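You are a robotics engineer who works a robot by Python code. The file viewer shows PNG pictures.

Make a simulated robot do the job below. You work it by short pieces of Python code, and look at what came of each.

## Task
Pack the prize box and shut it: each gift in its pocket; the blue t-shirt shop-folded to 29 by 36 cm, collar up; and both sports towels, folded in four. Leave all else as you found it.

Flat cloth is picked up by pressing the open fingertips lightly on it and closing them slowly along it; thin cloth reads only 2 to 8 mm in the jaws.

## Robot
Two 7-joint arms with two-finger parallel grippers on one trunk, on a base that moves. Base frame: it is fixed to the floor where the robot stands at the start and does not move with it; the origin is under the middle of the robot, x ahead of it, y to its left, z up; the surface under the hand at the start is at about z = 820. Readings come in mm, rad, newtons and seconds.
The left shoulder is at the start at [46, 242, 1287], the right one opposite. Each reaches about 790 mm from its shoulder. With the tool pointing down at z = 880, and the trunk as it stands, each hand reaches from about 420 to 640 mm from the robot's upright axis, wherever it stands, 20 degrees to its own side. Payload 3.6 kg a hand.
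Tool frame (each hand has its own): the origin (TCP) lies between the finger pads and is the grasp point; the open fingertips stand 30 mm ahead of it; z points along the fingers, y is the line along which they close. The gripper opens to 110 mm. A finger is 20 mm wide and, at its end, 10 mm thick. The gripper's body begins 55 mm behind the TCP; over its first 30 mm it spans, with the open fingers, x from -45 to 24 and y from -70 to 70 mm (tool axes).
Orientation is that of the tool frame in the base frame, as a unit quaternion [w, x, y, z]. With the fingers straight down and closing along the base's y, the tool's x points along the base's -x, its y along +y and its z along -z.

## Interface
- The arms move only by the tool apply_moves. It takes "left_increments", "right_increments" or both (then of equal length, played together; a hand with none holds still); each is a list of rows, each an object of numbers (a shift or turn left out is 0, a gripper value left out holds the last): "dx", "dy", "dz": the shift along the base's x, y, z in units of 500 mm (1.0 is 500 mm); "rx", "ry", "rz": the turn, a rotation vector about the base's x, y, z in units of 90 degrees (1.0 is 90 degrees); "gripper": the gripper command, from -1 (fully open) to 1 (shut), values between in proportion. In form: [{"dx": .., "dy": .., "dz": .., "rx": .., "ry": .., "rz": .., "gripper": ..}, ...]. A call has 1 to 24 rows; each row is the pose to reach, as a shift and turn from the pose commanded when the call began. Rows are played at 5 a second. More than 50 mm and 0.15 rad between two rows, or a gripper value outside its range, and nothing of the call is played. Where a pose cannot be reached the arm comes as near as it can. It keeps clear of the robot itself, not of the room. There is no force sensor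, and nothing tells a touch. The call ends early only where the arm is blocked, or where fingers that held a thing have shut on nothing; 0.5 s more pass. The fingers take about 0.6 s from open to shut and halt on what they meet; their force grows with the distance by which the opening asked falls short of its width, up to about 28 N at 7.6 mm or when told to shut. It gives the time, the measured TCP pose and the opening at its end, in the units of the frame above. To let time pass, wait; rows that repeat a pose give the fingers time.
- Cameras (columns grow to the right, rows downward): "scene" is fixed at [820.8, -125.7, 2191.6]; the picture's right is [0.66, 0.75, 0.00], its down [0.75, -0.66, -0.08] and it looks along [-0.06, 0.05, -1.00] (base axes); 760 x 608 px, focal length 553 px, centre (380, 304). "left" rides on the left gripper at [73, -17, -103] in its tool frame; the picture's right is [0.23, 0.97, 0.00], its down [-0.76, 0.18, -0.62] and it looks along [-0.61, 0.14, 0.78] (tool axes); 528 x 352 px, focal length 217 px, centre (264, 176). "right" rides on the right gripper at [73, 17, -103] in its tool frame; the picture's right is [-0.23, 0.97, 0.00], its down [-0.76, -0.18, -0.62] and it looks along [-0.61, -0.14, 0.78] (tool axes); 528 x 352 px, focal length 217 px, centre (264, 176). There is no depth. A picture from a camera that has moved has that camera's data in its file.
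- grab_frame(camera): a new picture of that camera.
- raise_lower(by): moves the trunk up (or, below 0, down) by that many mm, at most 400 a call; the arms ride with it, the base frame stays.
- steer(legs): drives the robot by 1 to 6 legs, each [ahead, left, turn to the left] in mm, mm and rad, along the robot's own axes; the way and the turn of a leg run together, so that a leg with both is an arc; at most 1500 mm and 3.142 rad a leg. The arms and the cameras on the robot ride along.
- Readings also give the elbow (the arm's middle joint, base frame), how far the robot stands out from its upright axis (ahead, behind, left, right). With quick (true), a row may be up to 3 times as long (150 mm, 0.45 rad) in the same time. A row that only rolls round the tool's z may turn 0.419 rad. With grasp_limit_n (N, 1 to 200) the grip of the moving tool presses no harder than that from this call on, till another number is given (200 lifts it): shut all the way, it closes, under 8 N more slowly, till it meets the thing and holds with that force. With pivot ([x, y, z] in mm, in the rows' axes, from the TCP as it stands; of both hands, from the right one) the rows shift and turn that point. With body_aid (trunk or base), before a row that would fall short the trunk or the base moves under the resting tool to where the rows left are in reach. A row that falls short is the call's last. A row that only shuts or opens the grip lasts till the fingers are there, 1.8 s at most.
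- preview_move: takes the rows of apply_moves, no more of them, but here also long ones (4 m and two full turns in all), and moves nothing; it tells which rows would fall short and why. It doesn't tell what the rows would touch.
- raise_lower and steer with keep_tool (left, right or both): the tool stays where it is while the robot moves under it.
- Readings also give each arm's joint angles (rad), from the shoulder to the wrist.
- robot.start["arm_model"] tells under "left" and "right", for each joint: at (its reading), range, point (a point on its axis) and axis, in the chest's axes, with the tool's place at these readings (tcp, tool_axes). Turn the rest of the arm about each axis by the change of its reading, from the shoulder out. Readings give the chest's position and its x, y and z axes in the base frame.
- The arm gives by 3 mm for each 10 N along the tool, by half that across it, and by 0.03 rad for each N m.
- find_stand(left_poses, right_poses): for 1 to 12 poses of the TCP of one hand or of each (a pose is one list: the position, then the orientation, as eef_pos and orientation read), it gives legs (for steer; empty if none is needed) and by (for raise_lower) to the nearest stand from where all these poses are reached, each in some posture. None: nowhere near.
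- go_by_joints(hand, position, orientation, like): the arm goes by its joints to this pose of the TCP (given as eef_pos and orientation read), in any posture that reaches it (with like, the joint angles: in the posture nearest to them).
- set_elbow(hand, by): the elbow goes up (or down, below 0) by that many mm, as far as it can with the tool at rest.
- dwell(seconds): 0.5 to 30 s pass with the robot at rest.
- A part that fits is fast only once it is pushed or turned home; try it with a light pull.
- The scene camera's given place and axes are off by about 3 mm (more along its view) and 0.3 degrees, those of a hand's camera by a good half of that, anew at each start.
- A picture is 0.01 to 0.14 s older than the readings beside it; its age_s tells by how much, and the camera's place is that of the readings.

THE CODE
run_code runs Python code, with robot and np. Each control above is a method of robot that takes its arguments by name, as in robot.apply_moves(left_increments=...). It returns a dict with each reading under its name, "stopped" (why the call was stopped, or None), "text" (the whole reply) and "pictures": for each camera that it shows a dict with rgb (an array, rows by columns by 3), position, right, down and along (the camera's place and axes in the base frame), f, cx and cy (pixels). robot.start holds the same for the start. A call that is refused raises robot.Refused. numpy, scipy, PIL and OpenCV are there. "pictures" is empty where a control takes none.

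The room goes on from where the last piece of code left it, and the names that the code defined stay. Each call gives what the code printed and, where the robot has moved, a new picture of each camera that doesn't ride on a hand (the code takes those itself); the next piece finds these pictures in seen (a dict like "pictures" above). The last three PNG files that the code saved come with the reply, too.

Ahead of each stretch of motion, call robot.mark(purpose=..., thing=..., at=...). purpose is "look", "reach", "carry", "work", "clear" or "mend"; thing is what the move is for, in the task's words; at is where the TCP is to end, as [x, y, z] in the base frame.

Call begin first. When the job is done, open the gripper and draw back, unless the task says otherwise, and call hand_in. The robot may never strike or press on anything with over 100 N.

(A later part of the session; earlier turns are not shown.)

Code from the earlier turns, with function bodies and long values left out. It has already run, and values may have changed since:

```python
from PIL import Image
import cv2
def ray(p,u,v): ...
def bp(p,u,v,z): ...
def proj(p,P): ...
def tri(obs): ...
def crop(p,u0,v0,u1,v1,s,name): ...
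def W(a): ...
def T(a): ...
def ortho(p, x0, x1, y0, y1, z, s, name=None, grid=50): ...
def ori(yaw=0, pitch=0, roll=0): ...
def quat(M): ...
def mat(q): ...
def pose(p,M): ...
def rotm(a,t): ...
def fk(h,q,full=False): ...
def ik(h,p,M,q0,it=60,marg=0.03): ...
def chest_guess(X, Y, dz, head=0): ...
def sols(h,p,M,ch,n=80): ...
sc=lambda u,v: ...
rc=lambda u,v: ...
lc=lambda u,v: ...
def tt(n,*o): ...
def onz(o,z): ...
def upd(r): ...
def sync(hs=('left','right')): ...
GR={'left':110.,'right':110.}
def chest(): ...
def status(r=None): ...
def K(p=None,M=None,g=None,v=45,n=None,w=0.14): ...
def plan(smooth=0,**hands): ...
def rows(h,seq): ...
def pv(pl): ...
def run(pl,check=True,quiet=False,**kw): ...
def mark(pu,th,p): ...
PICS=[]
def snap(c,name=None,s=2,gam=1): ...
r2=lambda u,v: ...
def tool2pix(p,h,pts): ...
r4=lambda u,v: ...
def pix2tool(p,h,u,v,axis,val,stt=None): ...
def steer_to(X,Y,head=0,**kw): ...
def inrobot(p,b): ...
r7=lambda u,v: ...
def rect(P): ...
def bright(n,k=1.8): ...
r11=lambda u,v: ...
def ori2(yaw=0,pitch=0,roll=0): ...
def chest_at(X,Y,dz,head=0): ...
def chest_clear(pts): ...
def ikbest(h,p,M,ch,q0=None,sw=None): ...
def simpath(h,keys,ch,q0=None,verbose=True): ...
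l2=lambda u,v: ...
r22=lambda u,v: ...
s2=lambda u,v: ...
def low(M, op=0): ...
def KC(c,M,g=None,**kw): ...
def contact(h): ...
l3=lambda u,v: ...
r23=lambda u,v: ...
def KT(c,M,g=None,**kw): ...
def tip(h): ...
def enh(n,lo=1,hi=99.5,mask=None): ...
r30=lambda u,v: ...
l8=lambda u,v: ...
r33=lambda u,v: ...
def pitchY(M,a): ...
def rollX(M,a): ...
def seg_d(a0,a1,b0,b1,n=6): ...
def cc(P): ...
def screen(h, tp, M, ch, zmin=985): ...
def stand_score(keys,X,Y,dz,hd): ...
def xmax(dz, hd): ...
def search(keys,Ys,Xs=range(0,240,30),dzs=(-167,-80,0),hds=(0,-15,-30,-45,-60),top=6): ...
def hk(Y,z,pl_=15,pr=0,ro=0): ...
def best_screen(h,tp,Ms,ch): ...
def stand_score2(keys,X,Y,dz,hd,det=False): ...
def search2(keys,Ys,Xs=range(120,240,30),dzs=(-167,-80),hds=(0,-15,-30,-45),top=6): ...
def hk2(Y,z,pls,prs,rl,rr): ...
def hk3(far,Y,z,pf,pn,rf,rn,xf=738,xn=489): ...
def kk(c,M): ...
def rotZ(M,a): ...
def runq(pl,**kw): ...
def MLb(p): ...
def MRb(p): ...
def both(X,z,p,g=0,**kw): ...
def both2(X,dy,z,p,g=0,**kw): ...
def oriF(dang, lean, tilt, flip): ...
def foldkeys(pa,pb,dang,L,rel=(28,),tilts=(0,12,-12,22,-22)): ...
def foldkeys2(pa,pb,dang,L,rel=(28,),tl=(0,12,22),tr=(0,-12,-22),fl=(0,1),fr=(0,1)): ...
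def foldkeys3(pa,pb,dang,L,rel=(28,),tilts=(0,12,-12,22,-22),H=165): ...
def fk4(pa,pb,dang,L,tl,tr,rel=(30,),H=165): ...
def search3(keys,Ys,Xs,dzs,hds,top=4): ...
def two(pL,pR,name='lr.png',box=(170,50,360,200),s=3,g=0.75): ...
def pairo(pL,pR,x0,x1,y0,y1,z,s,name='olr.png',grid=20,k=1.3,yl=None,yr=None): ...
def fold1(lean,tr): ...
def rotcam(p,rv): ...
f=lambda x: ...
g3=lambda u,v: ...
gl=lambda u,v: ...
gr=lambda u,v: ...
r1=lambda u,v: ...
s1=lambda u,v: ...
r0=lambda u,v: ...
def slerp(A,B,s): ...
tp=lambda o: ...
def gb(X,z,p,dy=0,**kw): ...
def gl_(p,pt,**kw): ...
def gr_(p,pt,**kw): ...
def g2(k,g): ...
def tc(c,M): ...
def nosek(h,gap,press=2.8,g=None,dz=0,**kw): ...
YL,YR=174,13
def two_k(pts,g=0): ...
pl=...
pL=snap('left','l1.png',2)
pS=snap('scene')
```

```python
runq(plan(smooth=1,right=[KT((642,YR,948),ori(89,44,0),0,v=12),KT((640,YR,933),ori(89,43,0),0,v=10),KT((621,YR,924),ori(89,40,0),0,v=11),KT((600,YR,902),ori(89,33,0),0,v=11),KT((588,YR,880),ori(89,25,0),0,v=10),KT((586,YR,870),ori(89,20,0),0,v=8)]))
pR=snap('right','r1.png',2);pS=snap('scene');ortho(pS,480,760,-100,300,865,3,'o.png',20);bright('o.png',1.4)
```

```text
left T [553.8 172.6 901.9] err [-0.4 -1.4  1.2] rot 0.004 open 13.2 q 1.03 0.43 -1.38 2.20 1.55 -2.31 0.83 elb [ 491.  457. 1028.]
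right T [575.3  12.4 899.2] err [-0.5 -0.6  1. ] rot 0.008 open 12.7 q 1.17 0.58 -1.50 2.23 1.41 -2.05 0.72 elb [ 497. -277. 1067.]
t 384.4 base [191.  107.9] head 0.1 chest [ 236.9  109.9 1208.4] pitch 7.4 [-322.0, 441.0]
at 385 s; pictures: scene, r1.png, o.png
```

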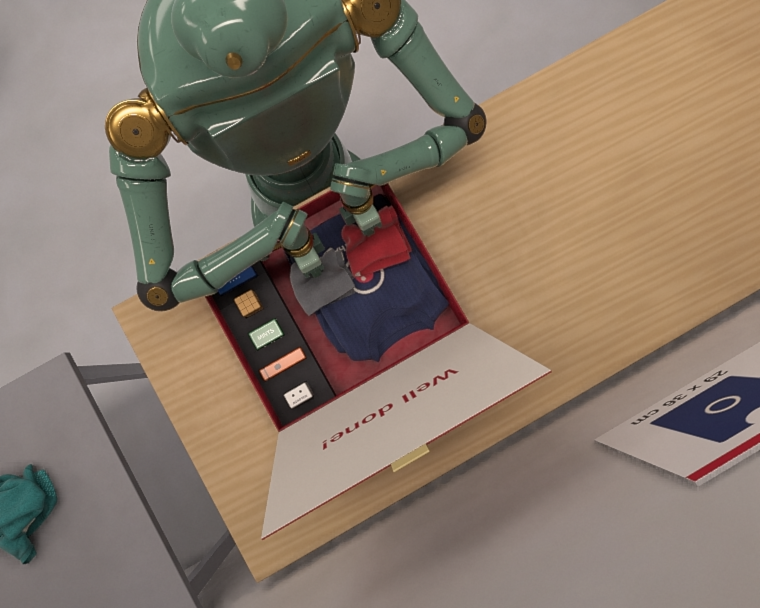

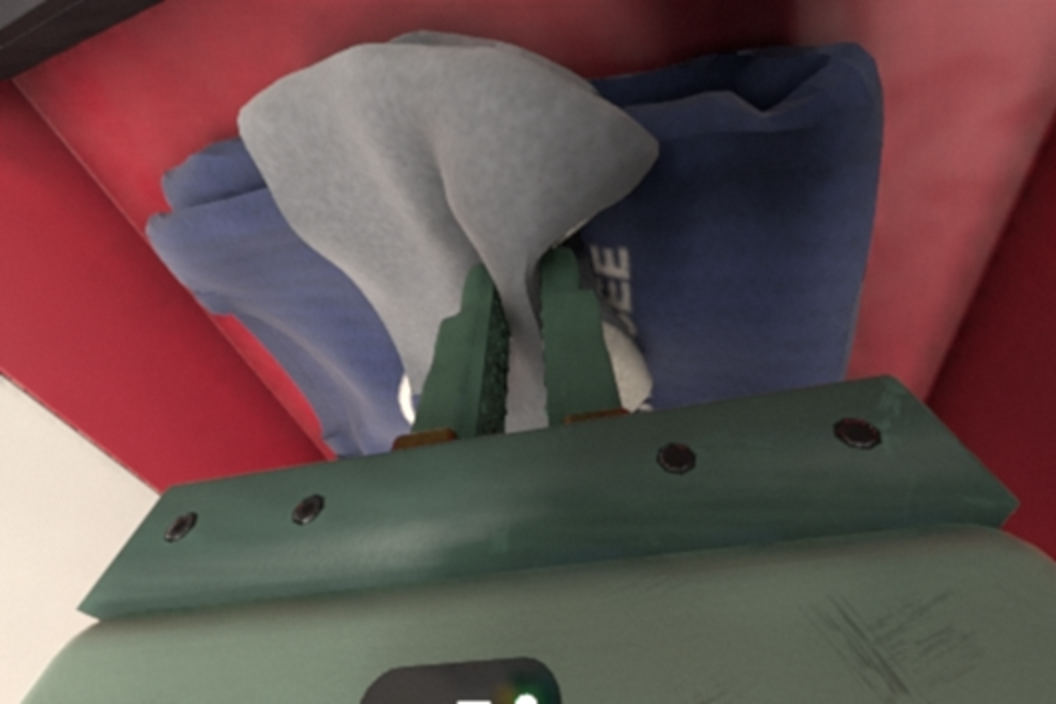

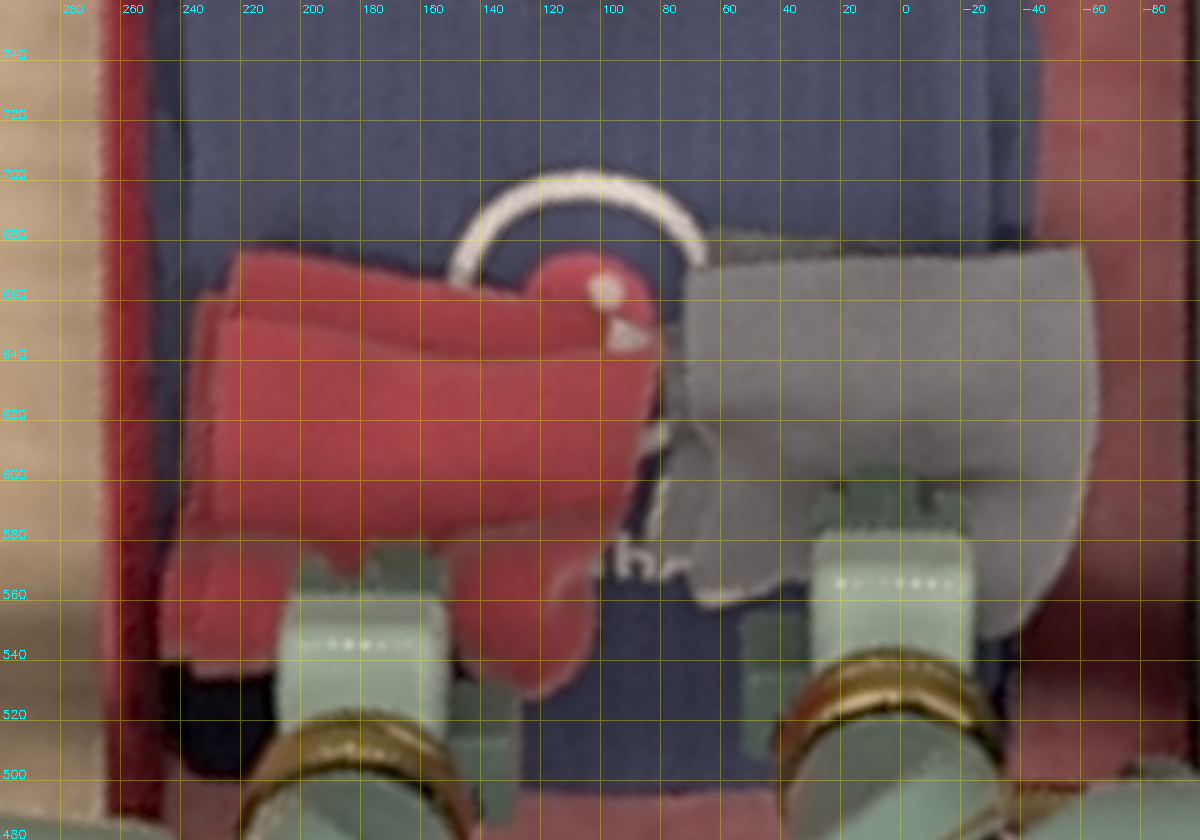

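```python
mark('clear','both sports towels',(560,174,1010))
GR['left']=12;GR['right']=12
pl=plan(left=[KT((542,YL,877),ori(-90,9,0),62,n=5),KT((542,YL,915),ori(-90,9,0),66,v=14),KT((570,YL+6,985),ori(-90,15,0),66,v=30)],
        right=[KT((565,YR,876),ori(89,10,0),62,n=5),KT((565,YR,915),ori(89,10,0),66,v=14),KT((580,YR-6,985),ori(89,15,0),66,v=30)])
runq(pl)
pL=snap('left','l1.png',2);pR=snap('right','r1.png',2);pS=snap('scene');ortho(pS,460,880,-100,300,865,2.5,'o.png',20);bright('o.png',1.4)
```

```text
left T [ 561.9  178.5 1014.8] err [-0.4 -1.5  0.8] rot 0.005 open 66.4 q 1.42 0.43 -1.33 2.26 2.07 -2.38 1.02 elb [ 540.  458. 1131.]
right T [ 572.     6.4 1014.2] err [-0.3 -0.6  0.2] rot 0.002 open 64.8 q 1.54 0.59 -1.44 2.30 1.97 -2.13 0.84 elb [ 530. -281. 1167.]
t 387.4 base [190.9 107.9] head 0.1 chest [ 237.1  109.9 1208.3] pitch 7.4 [-322.0, 441.0]
at 387 s; pictures: scene, l1.png, r1.png, o.png
```

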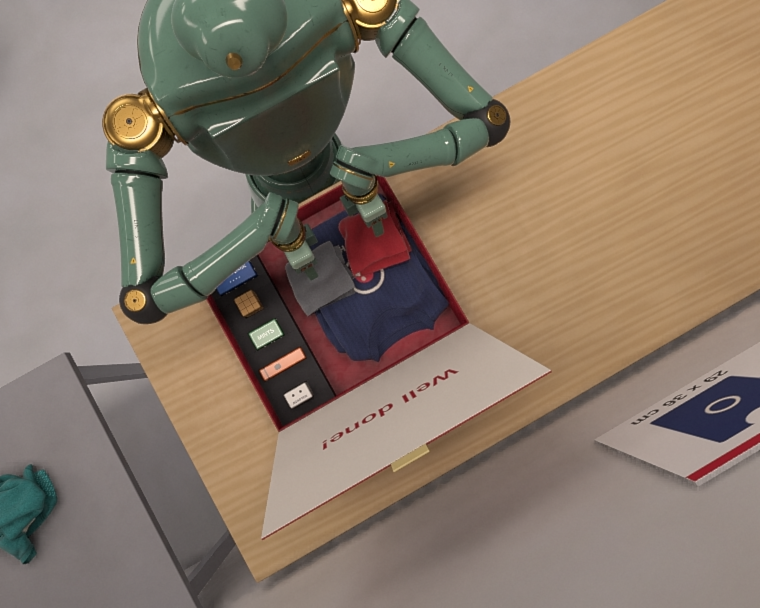

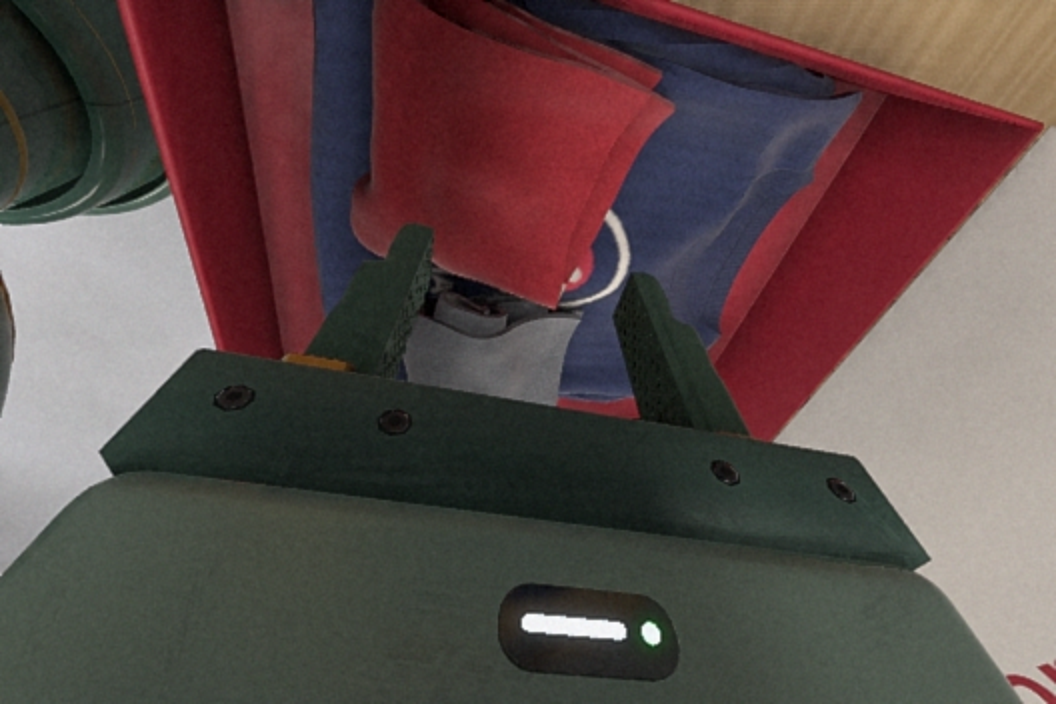

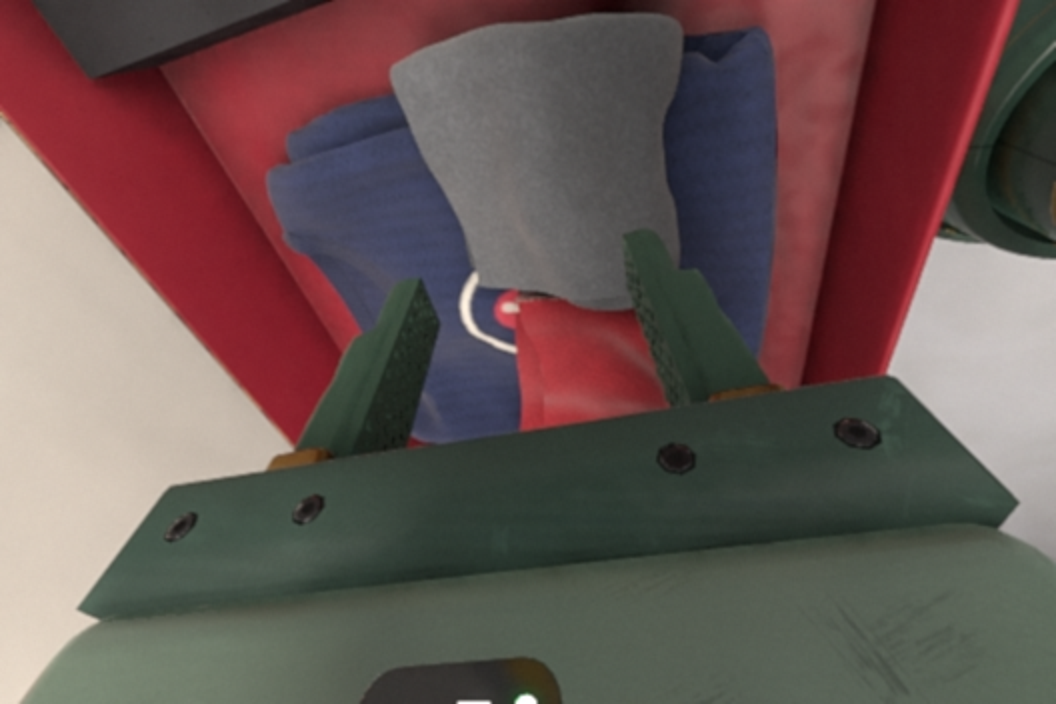

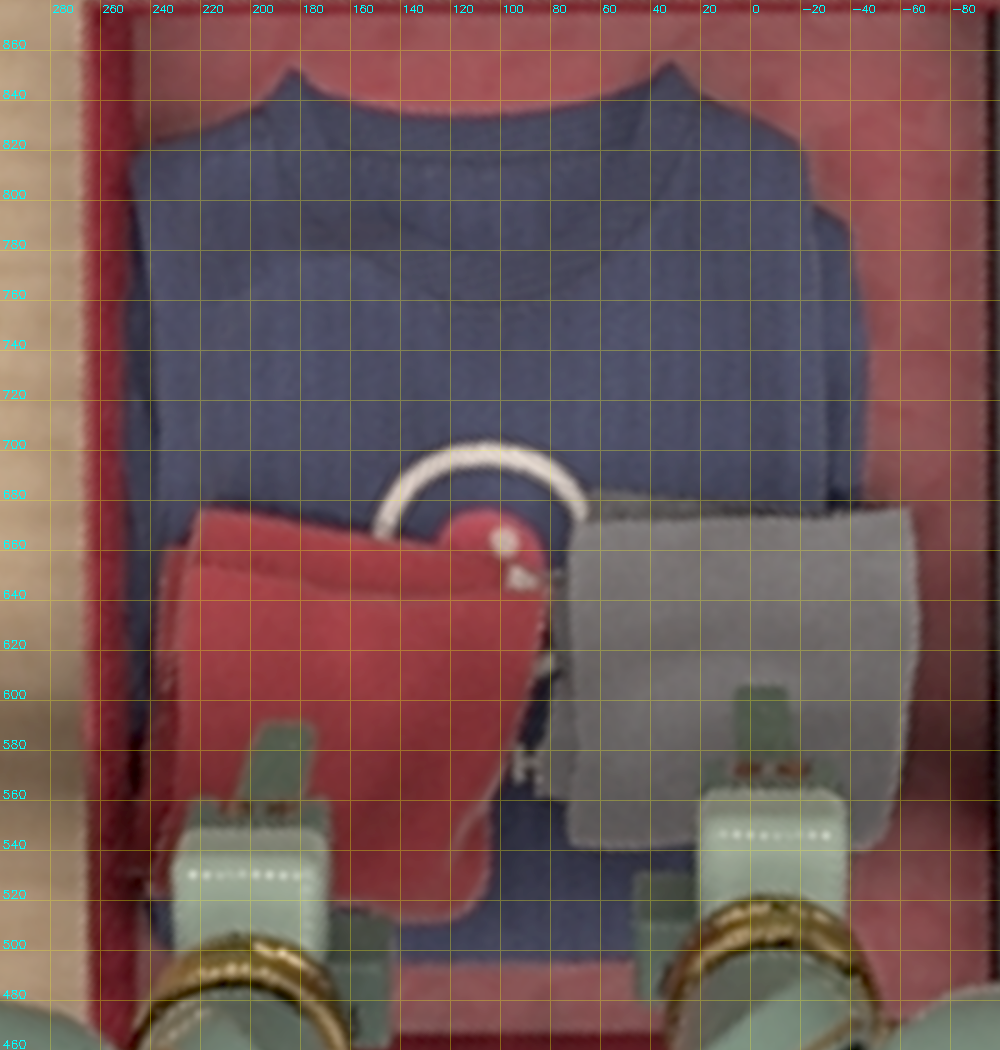

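```python
crop(pL,190,110,320,210,8,'c.png');bright('c.png',2.0)
crop(pR,180,0,360,170,5,'c2.png');bright('c2.png',1.4)
crop(pS,275,205,420,325,7,'c3.png');bright('c3.png',1.6)
```

```text
at 387 s; pictures: c.png, c2.png, c3.png
```

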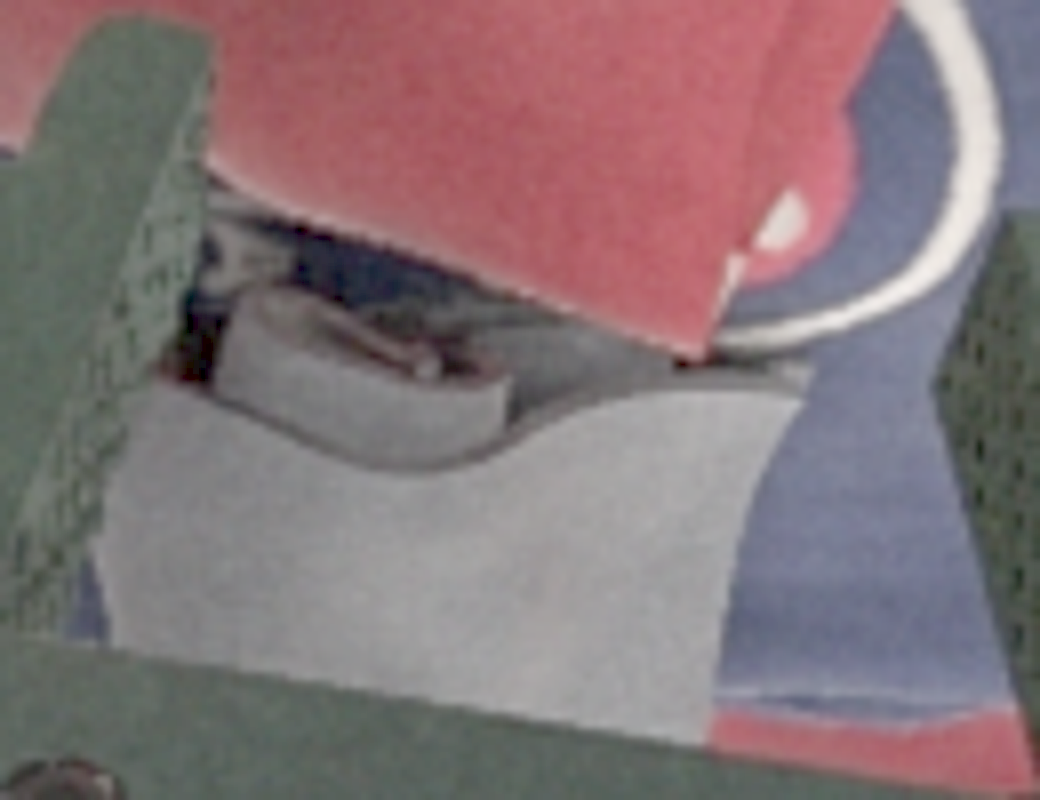

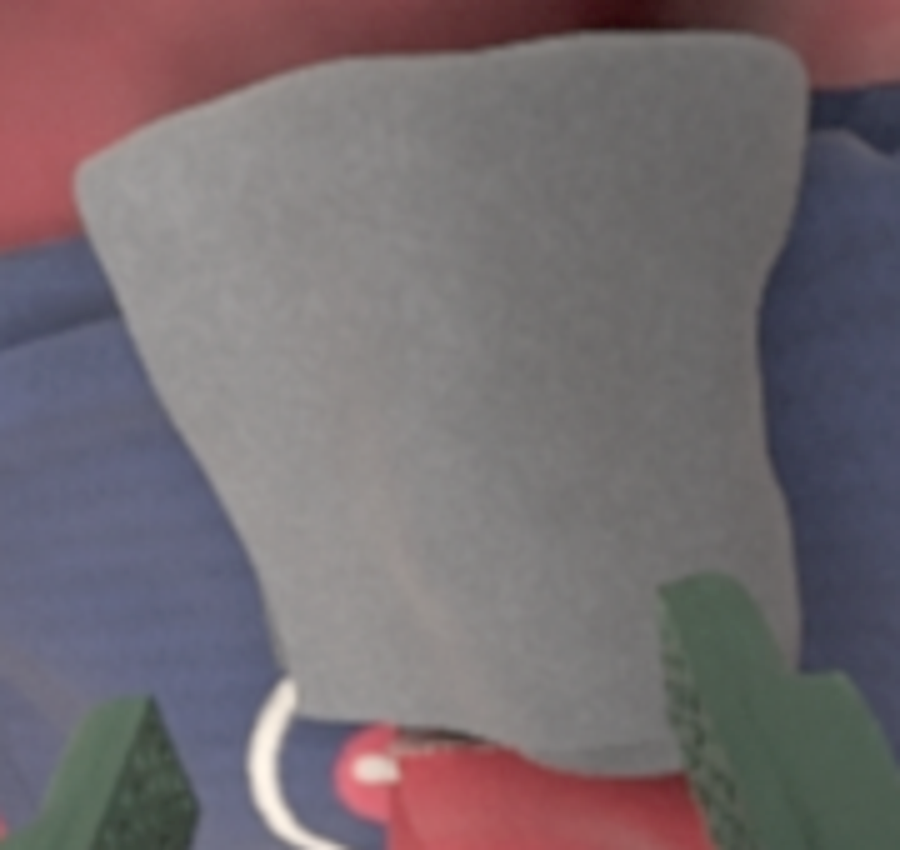

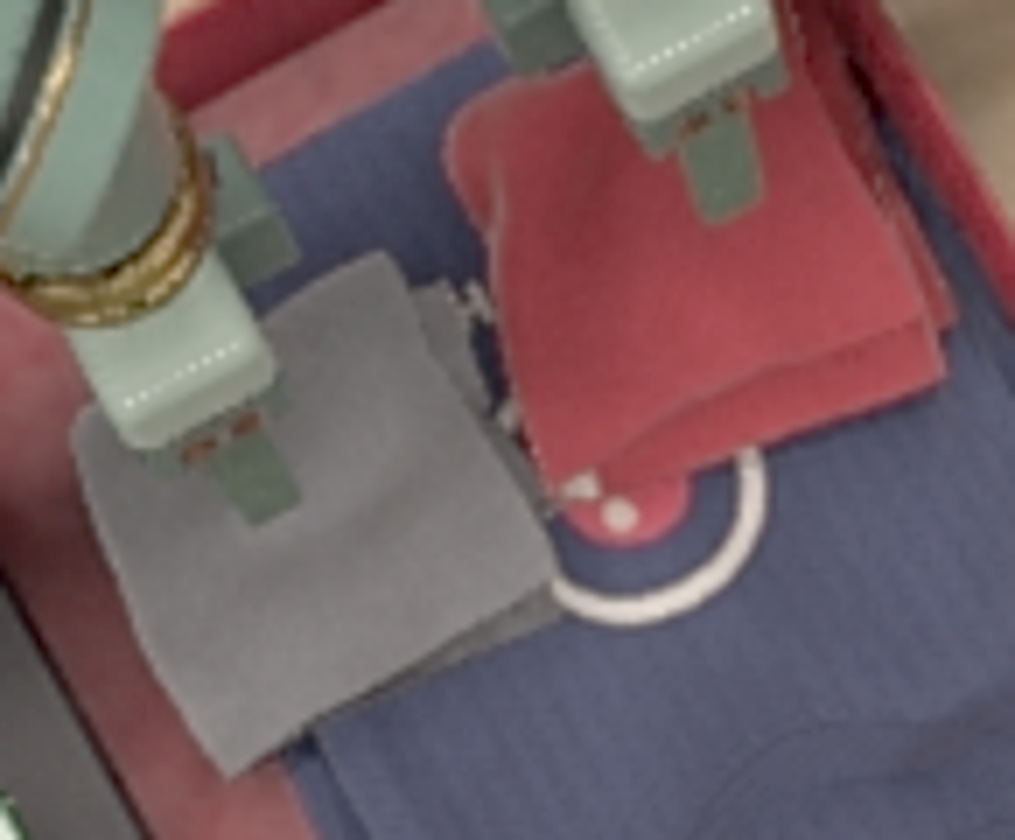

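```python
def avg(cam,n=8):
    ps=[robot.grab_frame(camera=cam)['pictures'][cam] for _ in range(n)]
    p=dict(ps[0]);p['rgb']=np.mean([q['rgb'].astype(float) for q in ps],0).round().astype(np.uint8);p['cam']=cam;return p
aL=avg('left');aR=avg('right');aS=avg('scene')
def zoom(p,u0,v0,u1,v1,s,name,lo=None,hi=None):
    a=p['rgb'][v0:v1,u0:u1].astype(float);a=cv2.resize(a,None,fx=s,fy=s,interpolation=cv2.INTER_LANCZOS4)
    lo=np.percentile(a,1) if lo is None else lo;hi=np.percentile(a,99) if hi is None else hi
    Image.fromarray((np.clip((a-lo)/(hi-lo),0,1)**0.8*255).astype(np.uint8)).save(name)
zoom(aL,200,128,300,182,12,'c.png',10,120)
ortho(aS,500,720,-100,140,865,5,'o.png',20);bright('o.png',1.7)
print(T(aL['position']),T(aR['position']))
```

```text
[ 519.6  251.4 1111.7] [ 527.8  -66.2 1109.2]
at 387 s; pictures: c.png, o.png
```

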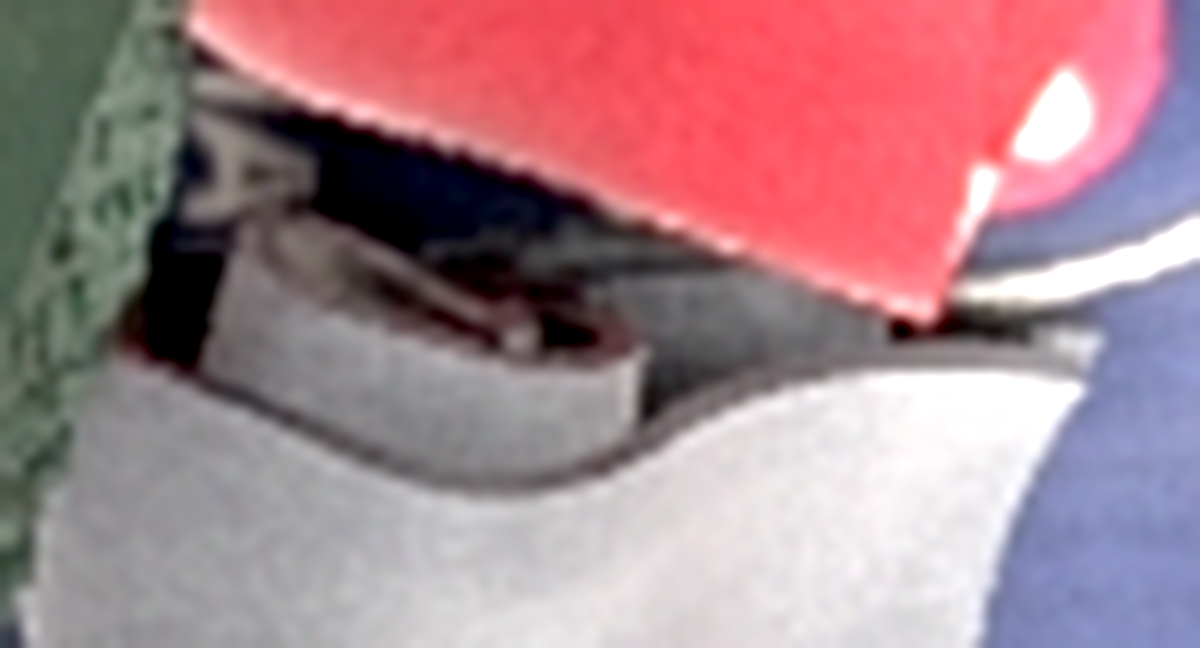

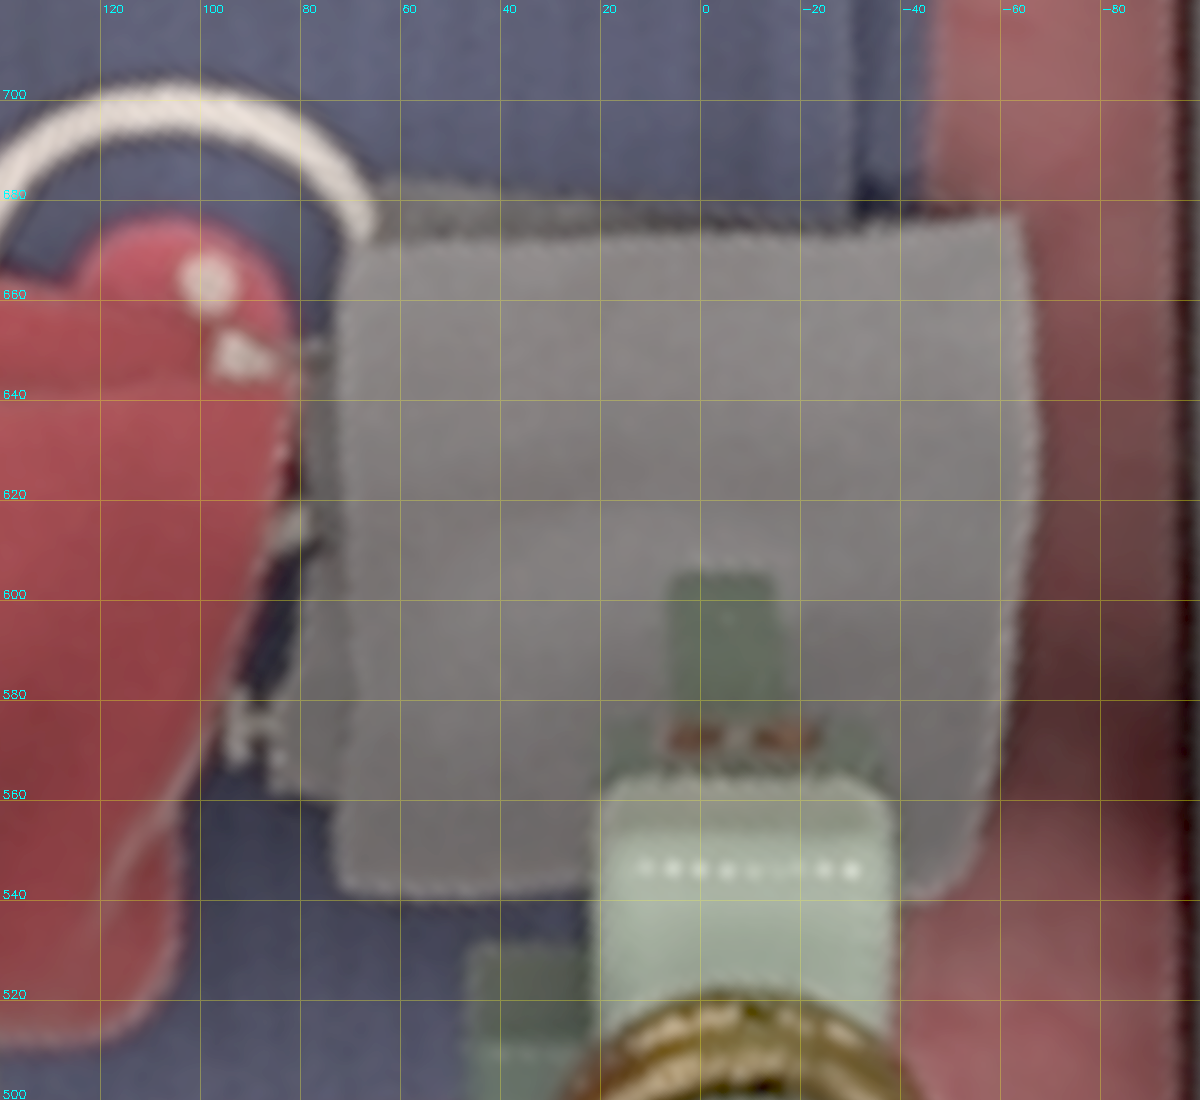

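```python
for i in range(-24,0): print(i,PICS[i]['cam'],round(PICS[i]['t'],1),T(PICS[i]['position']).round())
```

```text
-24 left 356.2 [ 511. 1327. 1002.]
-23 right 356.2 [ 691.  784. 1013.]
-22 left 360.0 [ 576. 1305. 1203.]
-21 right 360.0 [ 574.  997. 1200.]
-20 scene 360.0 [ 829.   51. 2192.]
-19 left 367.5 [ 603.  264. 1203.]
-18 right 367.5 [ 599.  -43. 1201.]
-17 scene 367.5 [ 829.   51. 2192.]
-16 left 373.1 [ 543.  246. 1039.]
-15 right 373.1 [ 542.  -59. 1037.]
-14 scene 373.1 [ 829.   51. 2192.]
-13 left 375.5 [ 502.  245. 1043.]
-12 right 375.5 [ 501.  -60. 1040.]
-11 scene 375.5 [ 829.   51. 2192.]
-10 left 378.7 [508. 246. 997.]
-9 right 378.7 [518. -60. 995.]
-8 scene 378.7 [ 829.   51. 2192.]
-7 right 380.4 [ 514.  -61. 1036.]
-6 scene 380.4 [ 829.   51. 2192.]
-5 right 384.4 [523. -61. 990.]
-4 scene 384.4 [ 829.   51. 2192.]
-3 left 387.4 [ 520.  251. 1112.]
-2 right 387.4 [ 528.  -66. 1109.]
-1 scene 387.4 [ 829.   51. 2192.]
at 387 s; pictures: none, as the robot has not moved
```

```python
from scipy.optimize import minimize_scalar
def zfit(pa,pb,x0,x1,y0,y1,zs=np.arange(825,885,1.0)):
    best=[]
    for z in zs:
        A=ortho(pa,x0-12,x1+12,y0-12,y1+12,z,2,grid=0).astype(np.float32).mean(2);B=ortho(pb,x0,x1,y0,y1,z,2,grid=0).astype(np.float32).mean(2)
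        m=cv2.matchTemplate(A,B,cv2.TM_CCOEFF_NORMED);k=np.unravel_index(m.argmax(),m.shape)
        best.append((z,m.max(),(24-k[0])/2,(24-k[1])/2))
    b=np.array(best);g=b[b[:,1]>0.8*b[:,1].max()];j=np.argmin(np.hypot(g[:,2],g[:,3]));return g[j].round(2)
print('L/R SEE',zfit(PICS[-19],PICS[-18],555,590,-8,50))
print('L/R THAT',zfit(PICS[-19],PICS[-18],555,590,50,110))
print('R/R SEE',zfit(PICS[-18],PICS[-12],555,590,-8,50))
print('R/R SEE',zfit(PICS[-15],PICS[-12],555,590,-8,50))
print('R/R SEE',zfit(PICS[-5],PICS[-12],558,582,-8,12))
print('R/R SEE',zfit(PICS[-7],PICS[-18],555,590,-8,50))
ortho(aR,490,720,-100,110,860,4,'o.png',20);bright('o.png',1.4)
ortho(aL,490,720,-100,130,860,4,'o2.png',20);bright('o2.png',1.6)
```

```text
L/R SEE [848.    0.9   7.5  -0.5]
L/R THAT [850.    0.8   7.    0. ]
R/R SEE [845.    0.9  -2.    1.5]
R/R SEE [851.    0.9   0.5   1. ]
R/R SEE [874.    0.7   0.5  -4. ]
R/R SEE [845.    0.9   0.5  -1. ]
at 387 s; pictures: o.png, o2.png
```

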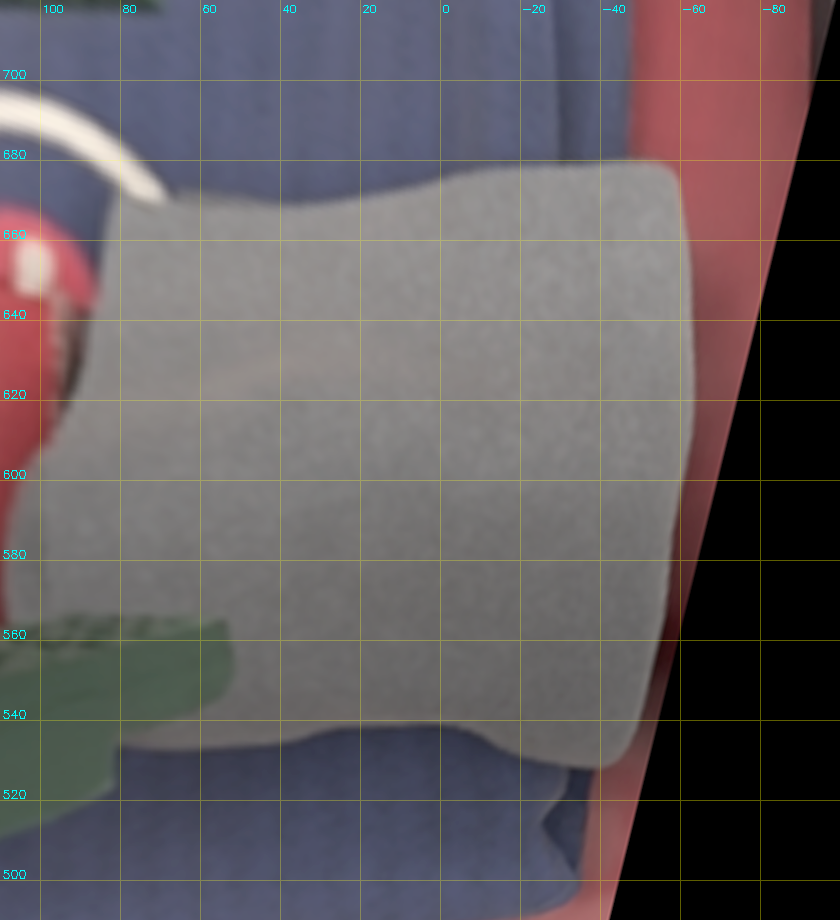

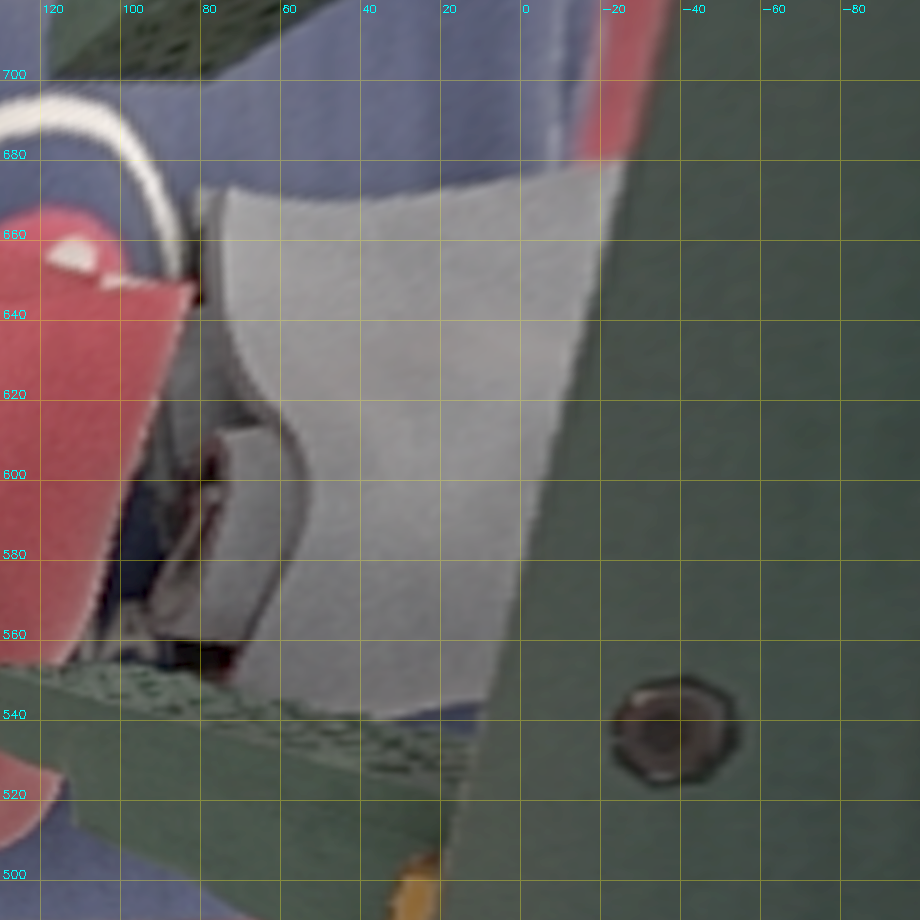

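```python
tabc=np.array([992,7,1345.])
out=[]
for i,p in enumerate(PICS):
    if p['cam']=='scene': continue
    P=W(tabc);d=P-np.array(p['position']);w=d@np.array(p['along'])
    if w<50: continue
    uv=proj(p,P)
    if 5<uv[0]<523 and 5<uv[1]<260: out.append((i,p['cam'],round(p['t']),uv.round(),round(w),T(p['position']).round()))
for o in out: print(o)
zoom(aS,380,430,445,485,14,'c.png')
```

```text
(107, 'right', 177, array([ 40., 182.]), 255, array([ 653.,  -97., 1439.]))
(195, 'left', 319, array([ 35., 131.]), 788, array([ 566., 1002.,  940.]))
(211, 'left', 344, array([22., 69.]), 1033, array([ 514., 1512.,  947.]))
at 387 s; pictures: c.png
```

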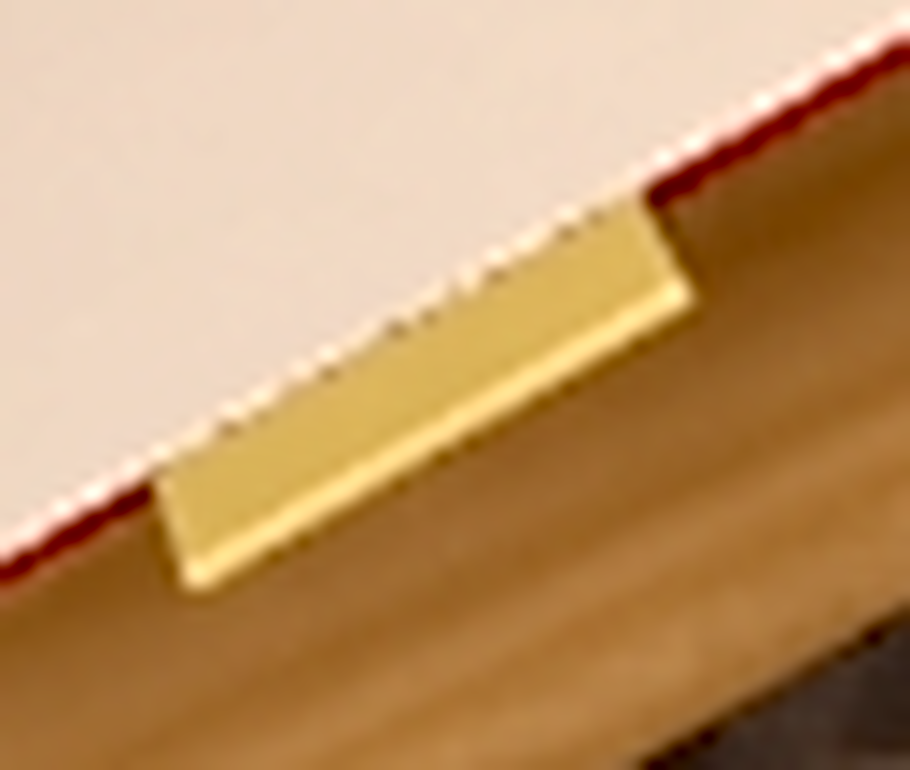

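```python
zoom(PICS[195],0,105,70,175,12,'c.png');zoom(PICS[107],0,130,130,260,6,'c2.png');zoom(PICS[211],0,45,50,95,14,'c3.png')
```

```text
at 387 s; pictures: c.png, c2.png, c3.png
```

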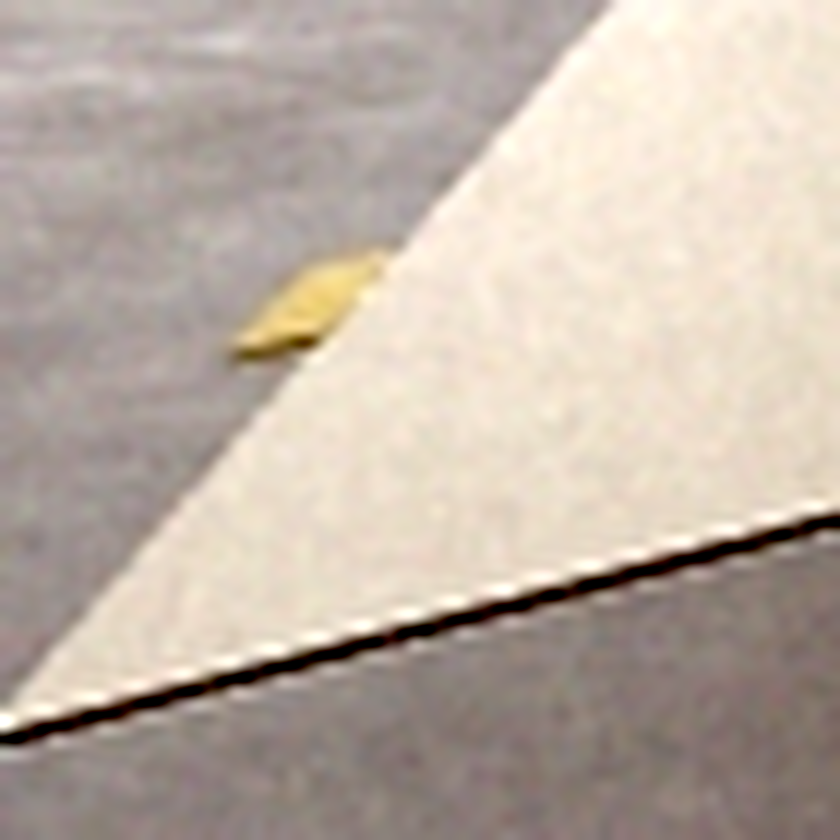

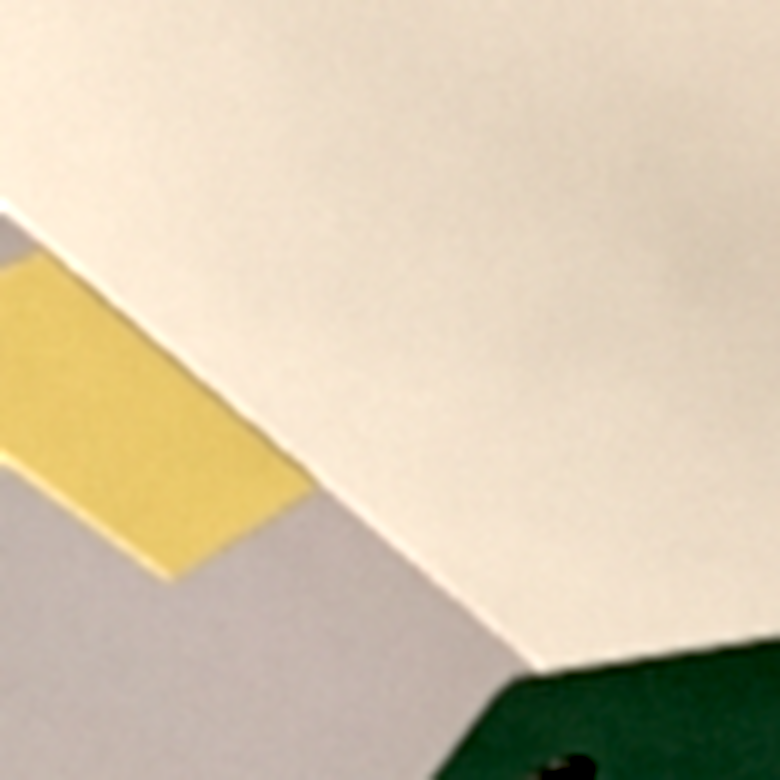

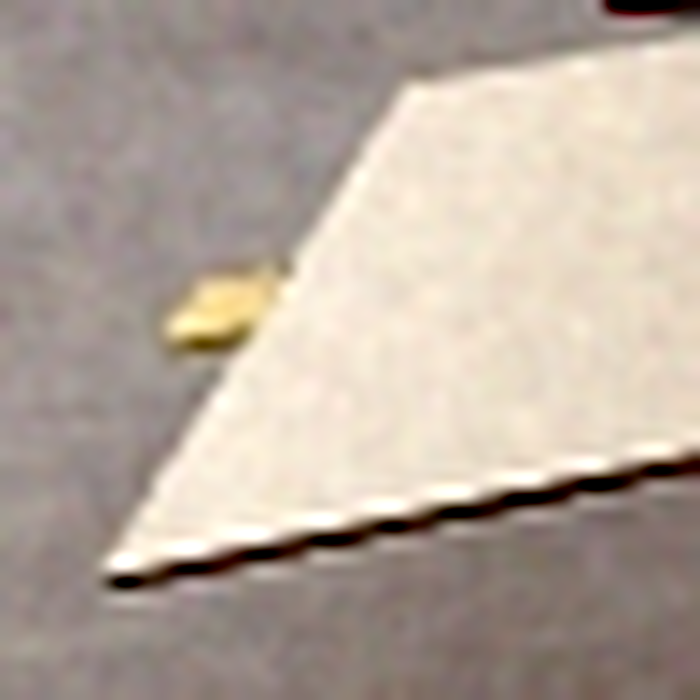

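```python
tt('tab out L',(PICS[107],28.7,226.3),(aS,429.4,451.1),(PICS[195],19.3,134.6))
tt('tab base L',(PICS[107],52.7,211.2),(aS,425.9,443.9))
tt('lid corner L',(PICS[211],105/14,45+575/14),(aS,551,371.5))
mark('mend','grey sports towel',(552,12,888))
def nose2(gap,g=None,dz=0,**kw):
    r=min(np.arcsin(11/(gap+10)),np.radians(20))
    return KT((577-gap/2*np.cos(r),12,863.5-gap/2*np.sin(r)+dz),ori(89,np.degrees(r),0),gap if g is None else g,**kw)
run(plan(right=[nose2(46,dz=34,v=30),nose2(46,v=9)]))
print(tip('right'))
pR=snap('right','r1.png',2);pL=snap('left');zoom(pL,180,100,320,210,7,'c.png',5,140)
```

```text
tab out L [ 990.9   38.6 1381.3] [array([ 2.4, -2.4]), array([-1.4, -0.3]), array([-1.3,  0.7])]
tab base L [ 984.9   40.1 1360.5] [array([0.3, 0.2]), array([-0.2,  0.2])]
lid corner L [ 982.8  256.6 1350.4] [array([0.1, 0.9]), array([-2.1, -1.4])]
left T [ 561.7  178.4 1014.7] err [-0.6 -1.6  0.7] rot 0.005 open 66.4 q 1.42 0.43 -1.33 2.26 2.07 -2.38 1.02 elb [ 540.  458. 1131.]
right T [548.3  11.2 888.5] err [-0.2 -0.8  0.1] rot 0.002 open 45.9 q 1.17 0.58 -1.51 2.22 1.55 -2.03 0.72 elb [ 498. -277. 1068.]
t 389.4 base [190.9 107.9] head 0.1 chest [ 236.8  109.8 1208.8] pitch 7.4 [-322.0, 441.0]
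[554.2  11.2 859.1]
at 390 s; pictures: scene, r1.png, c.png
```

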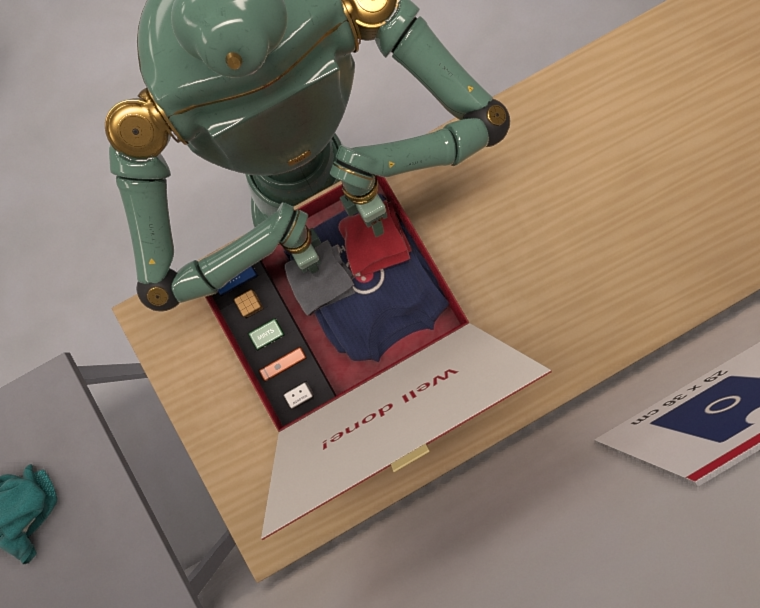

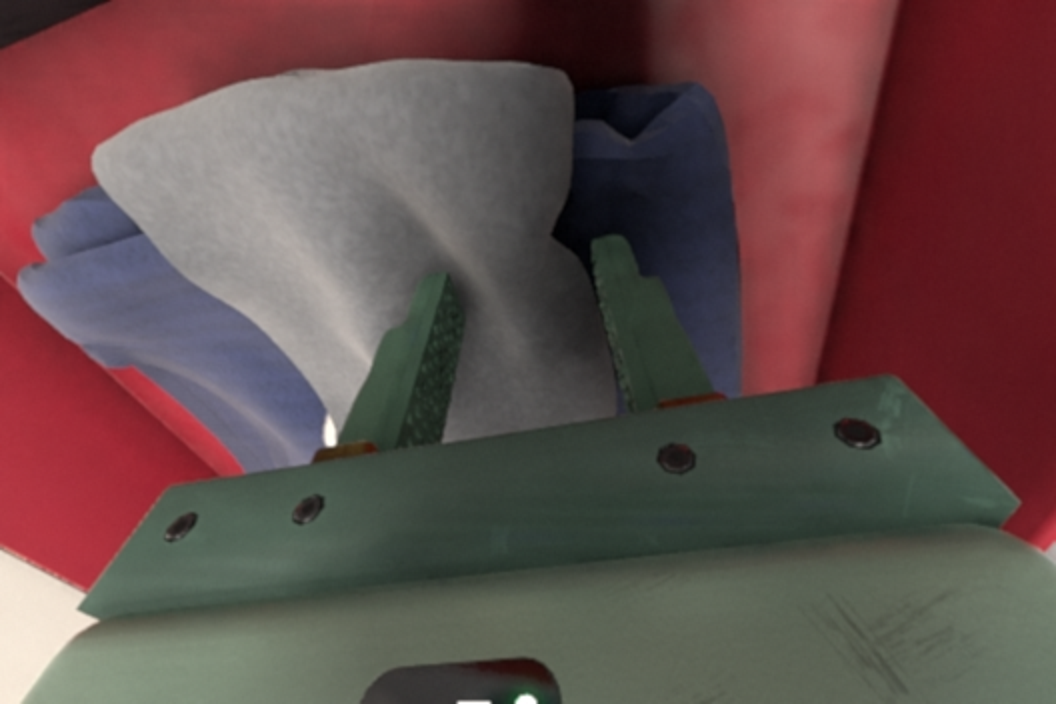

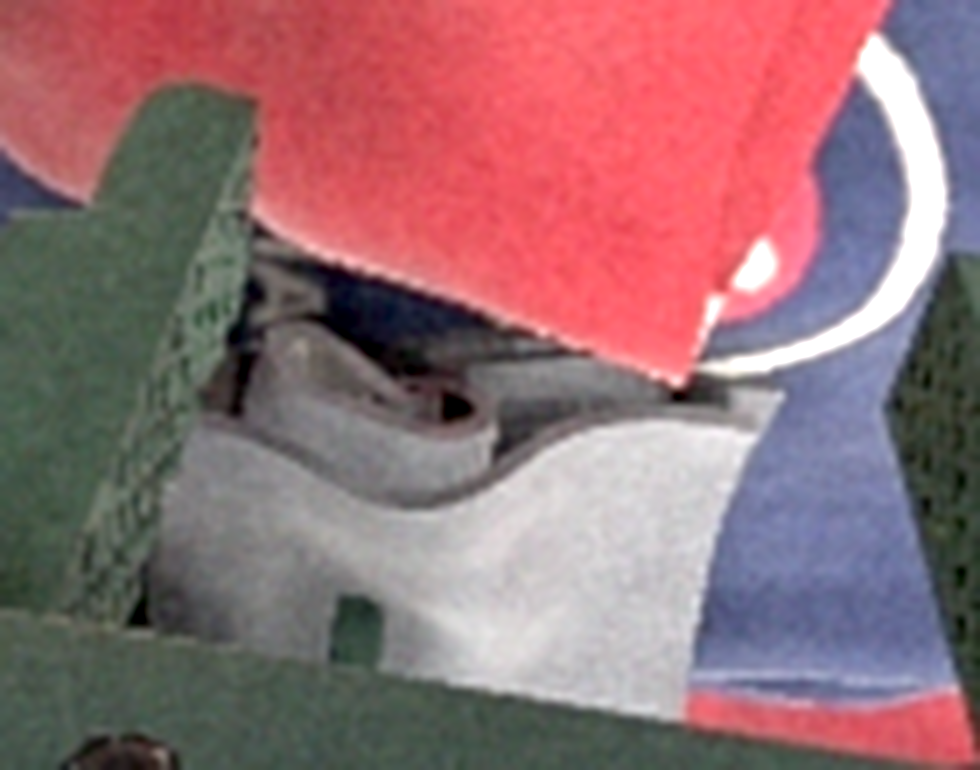

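```python
runq(plan(right=[nose2(32,n=3,dz=-1),nose2(20,n=3,dz=-1),nose2(15,g=0,n=3,dz=-0.5),nose2(15,g=0,n=2,dz=0.5)]))
print(tip('right'))
pR=snap('right','r1.png',2);pL=snap('left');zoom(pL,180,100,320,210,7,'c.png',5,140)
```

```text
left T [ 561.7  178.5 1014.6] err [-0.6 -1.5  0.6] rot 0.005 open 66.4 q 1.42 0.43 -1.33 2.26 2.07 -2.38 1.02 elb [ 540.  458. 1131.]
right T [559.2  11.3 889.8] err [-0.5 -0.7  0.2] rot 0.005 open 8.9 q 1.15 0.58 -1.54 2.26 1.38 -2.05 0.76 elb [ 493. -279. 1062.]
t 392.5 base [191.  107.9] head 0.1 chest [ 236.8  109.9 1208.8] pitch 7.4 [-322.0, 441.0]
[569.5  11.5 861.6]
at 393 s; pictures: scene, r1.png, c.png
```

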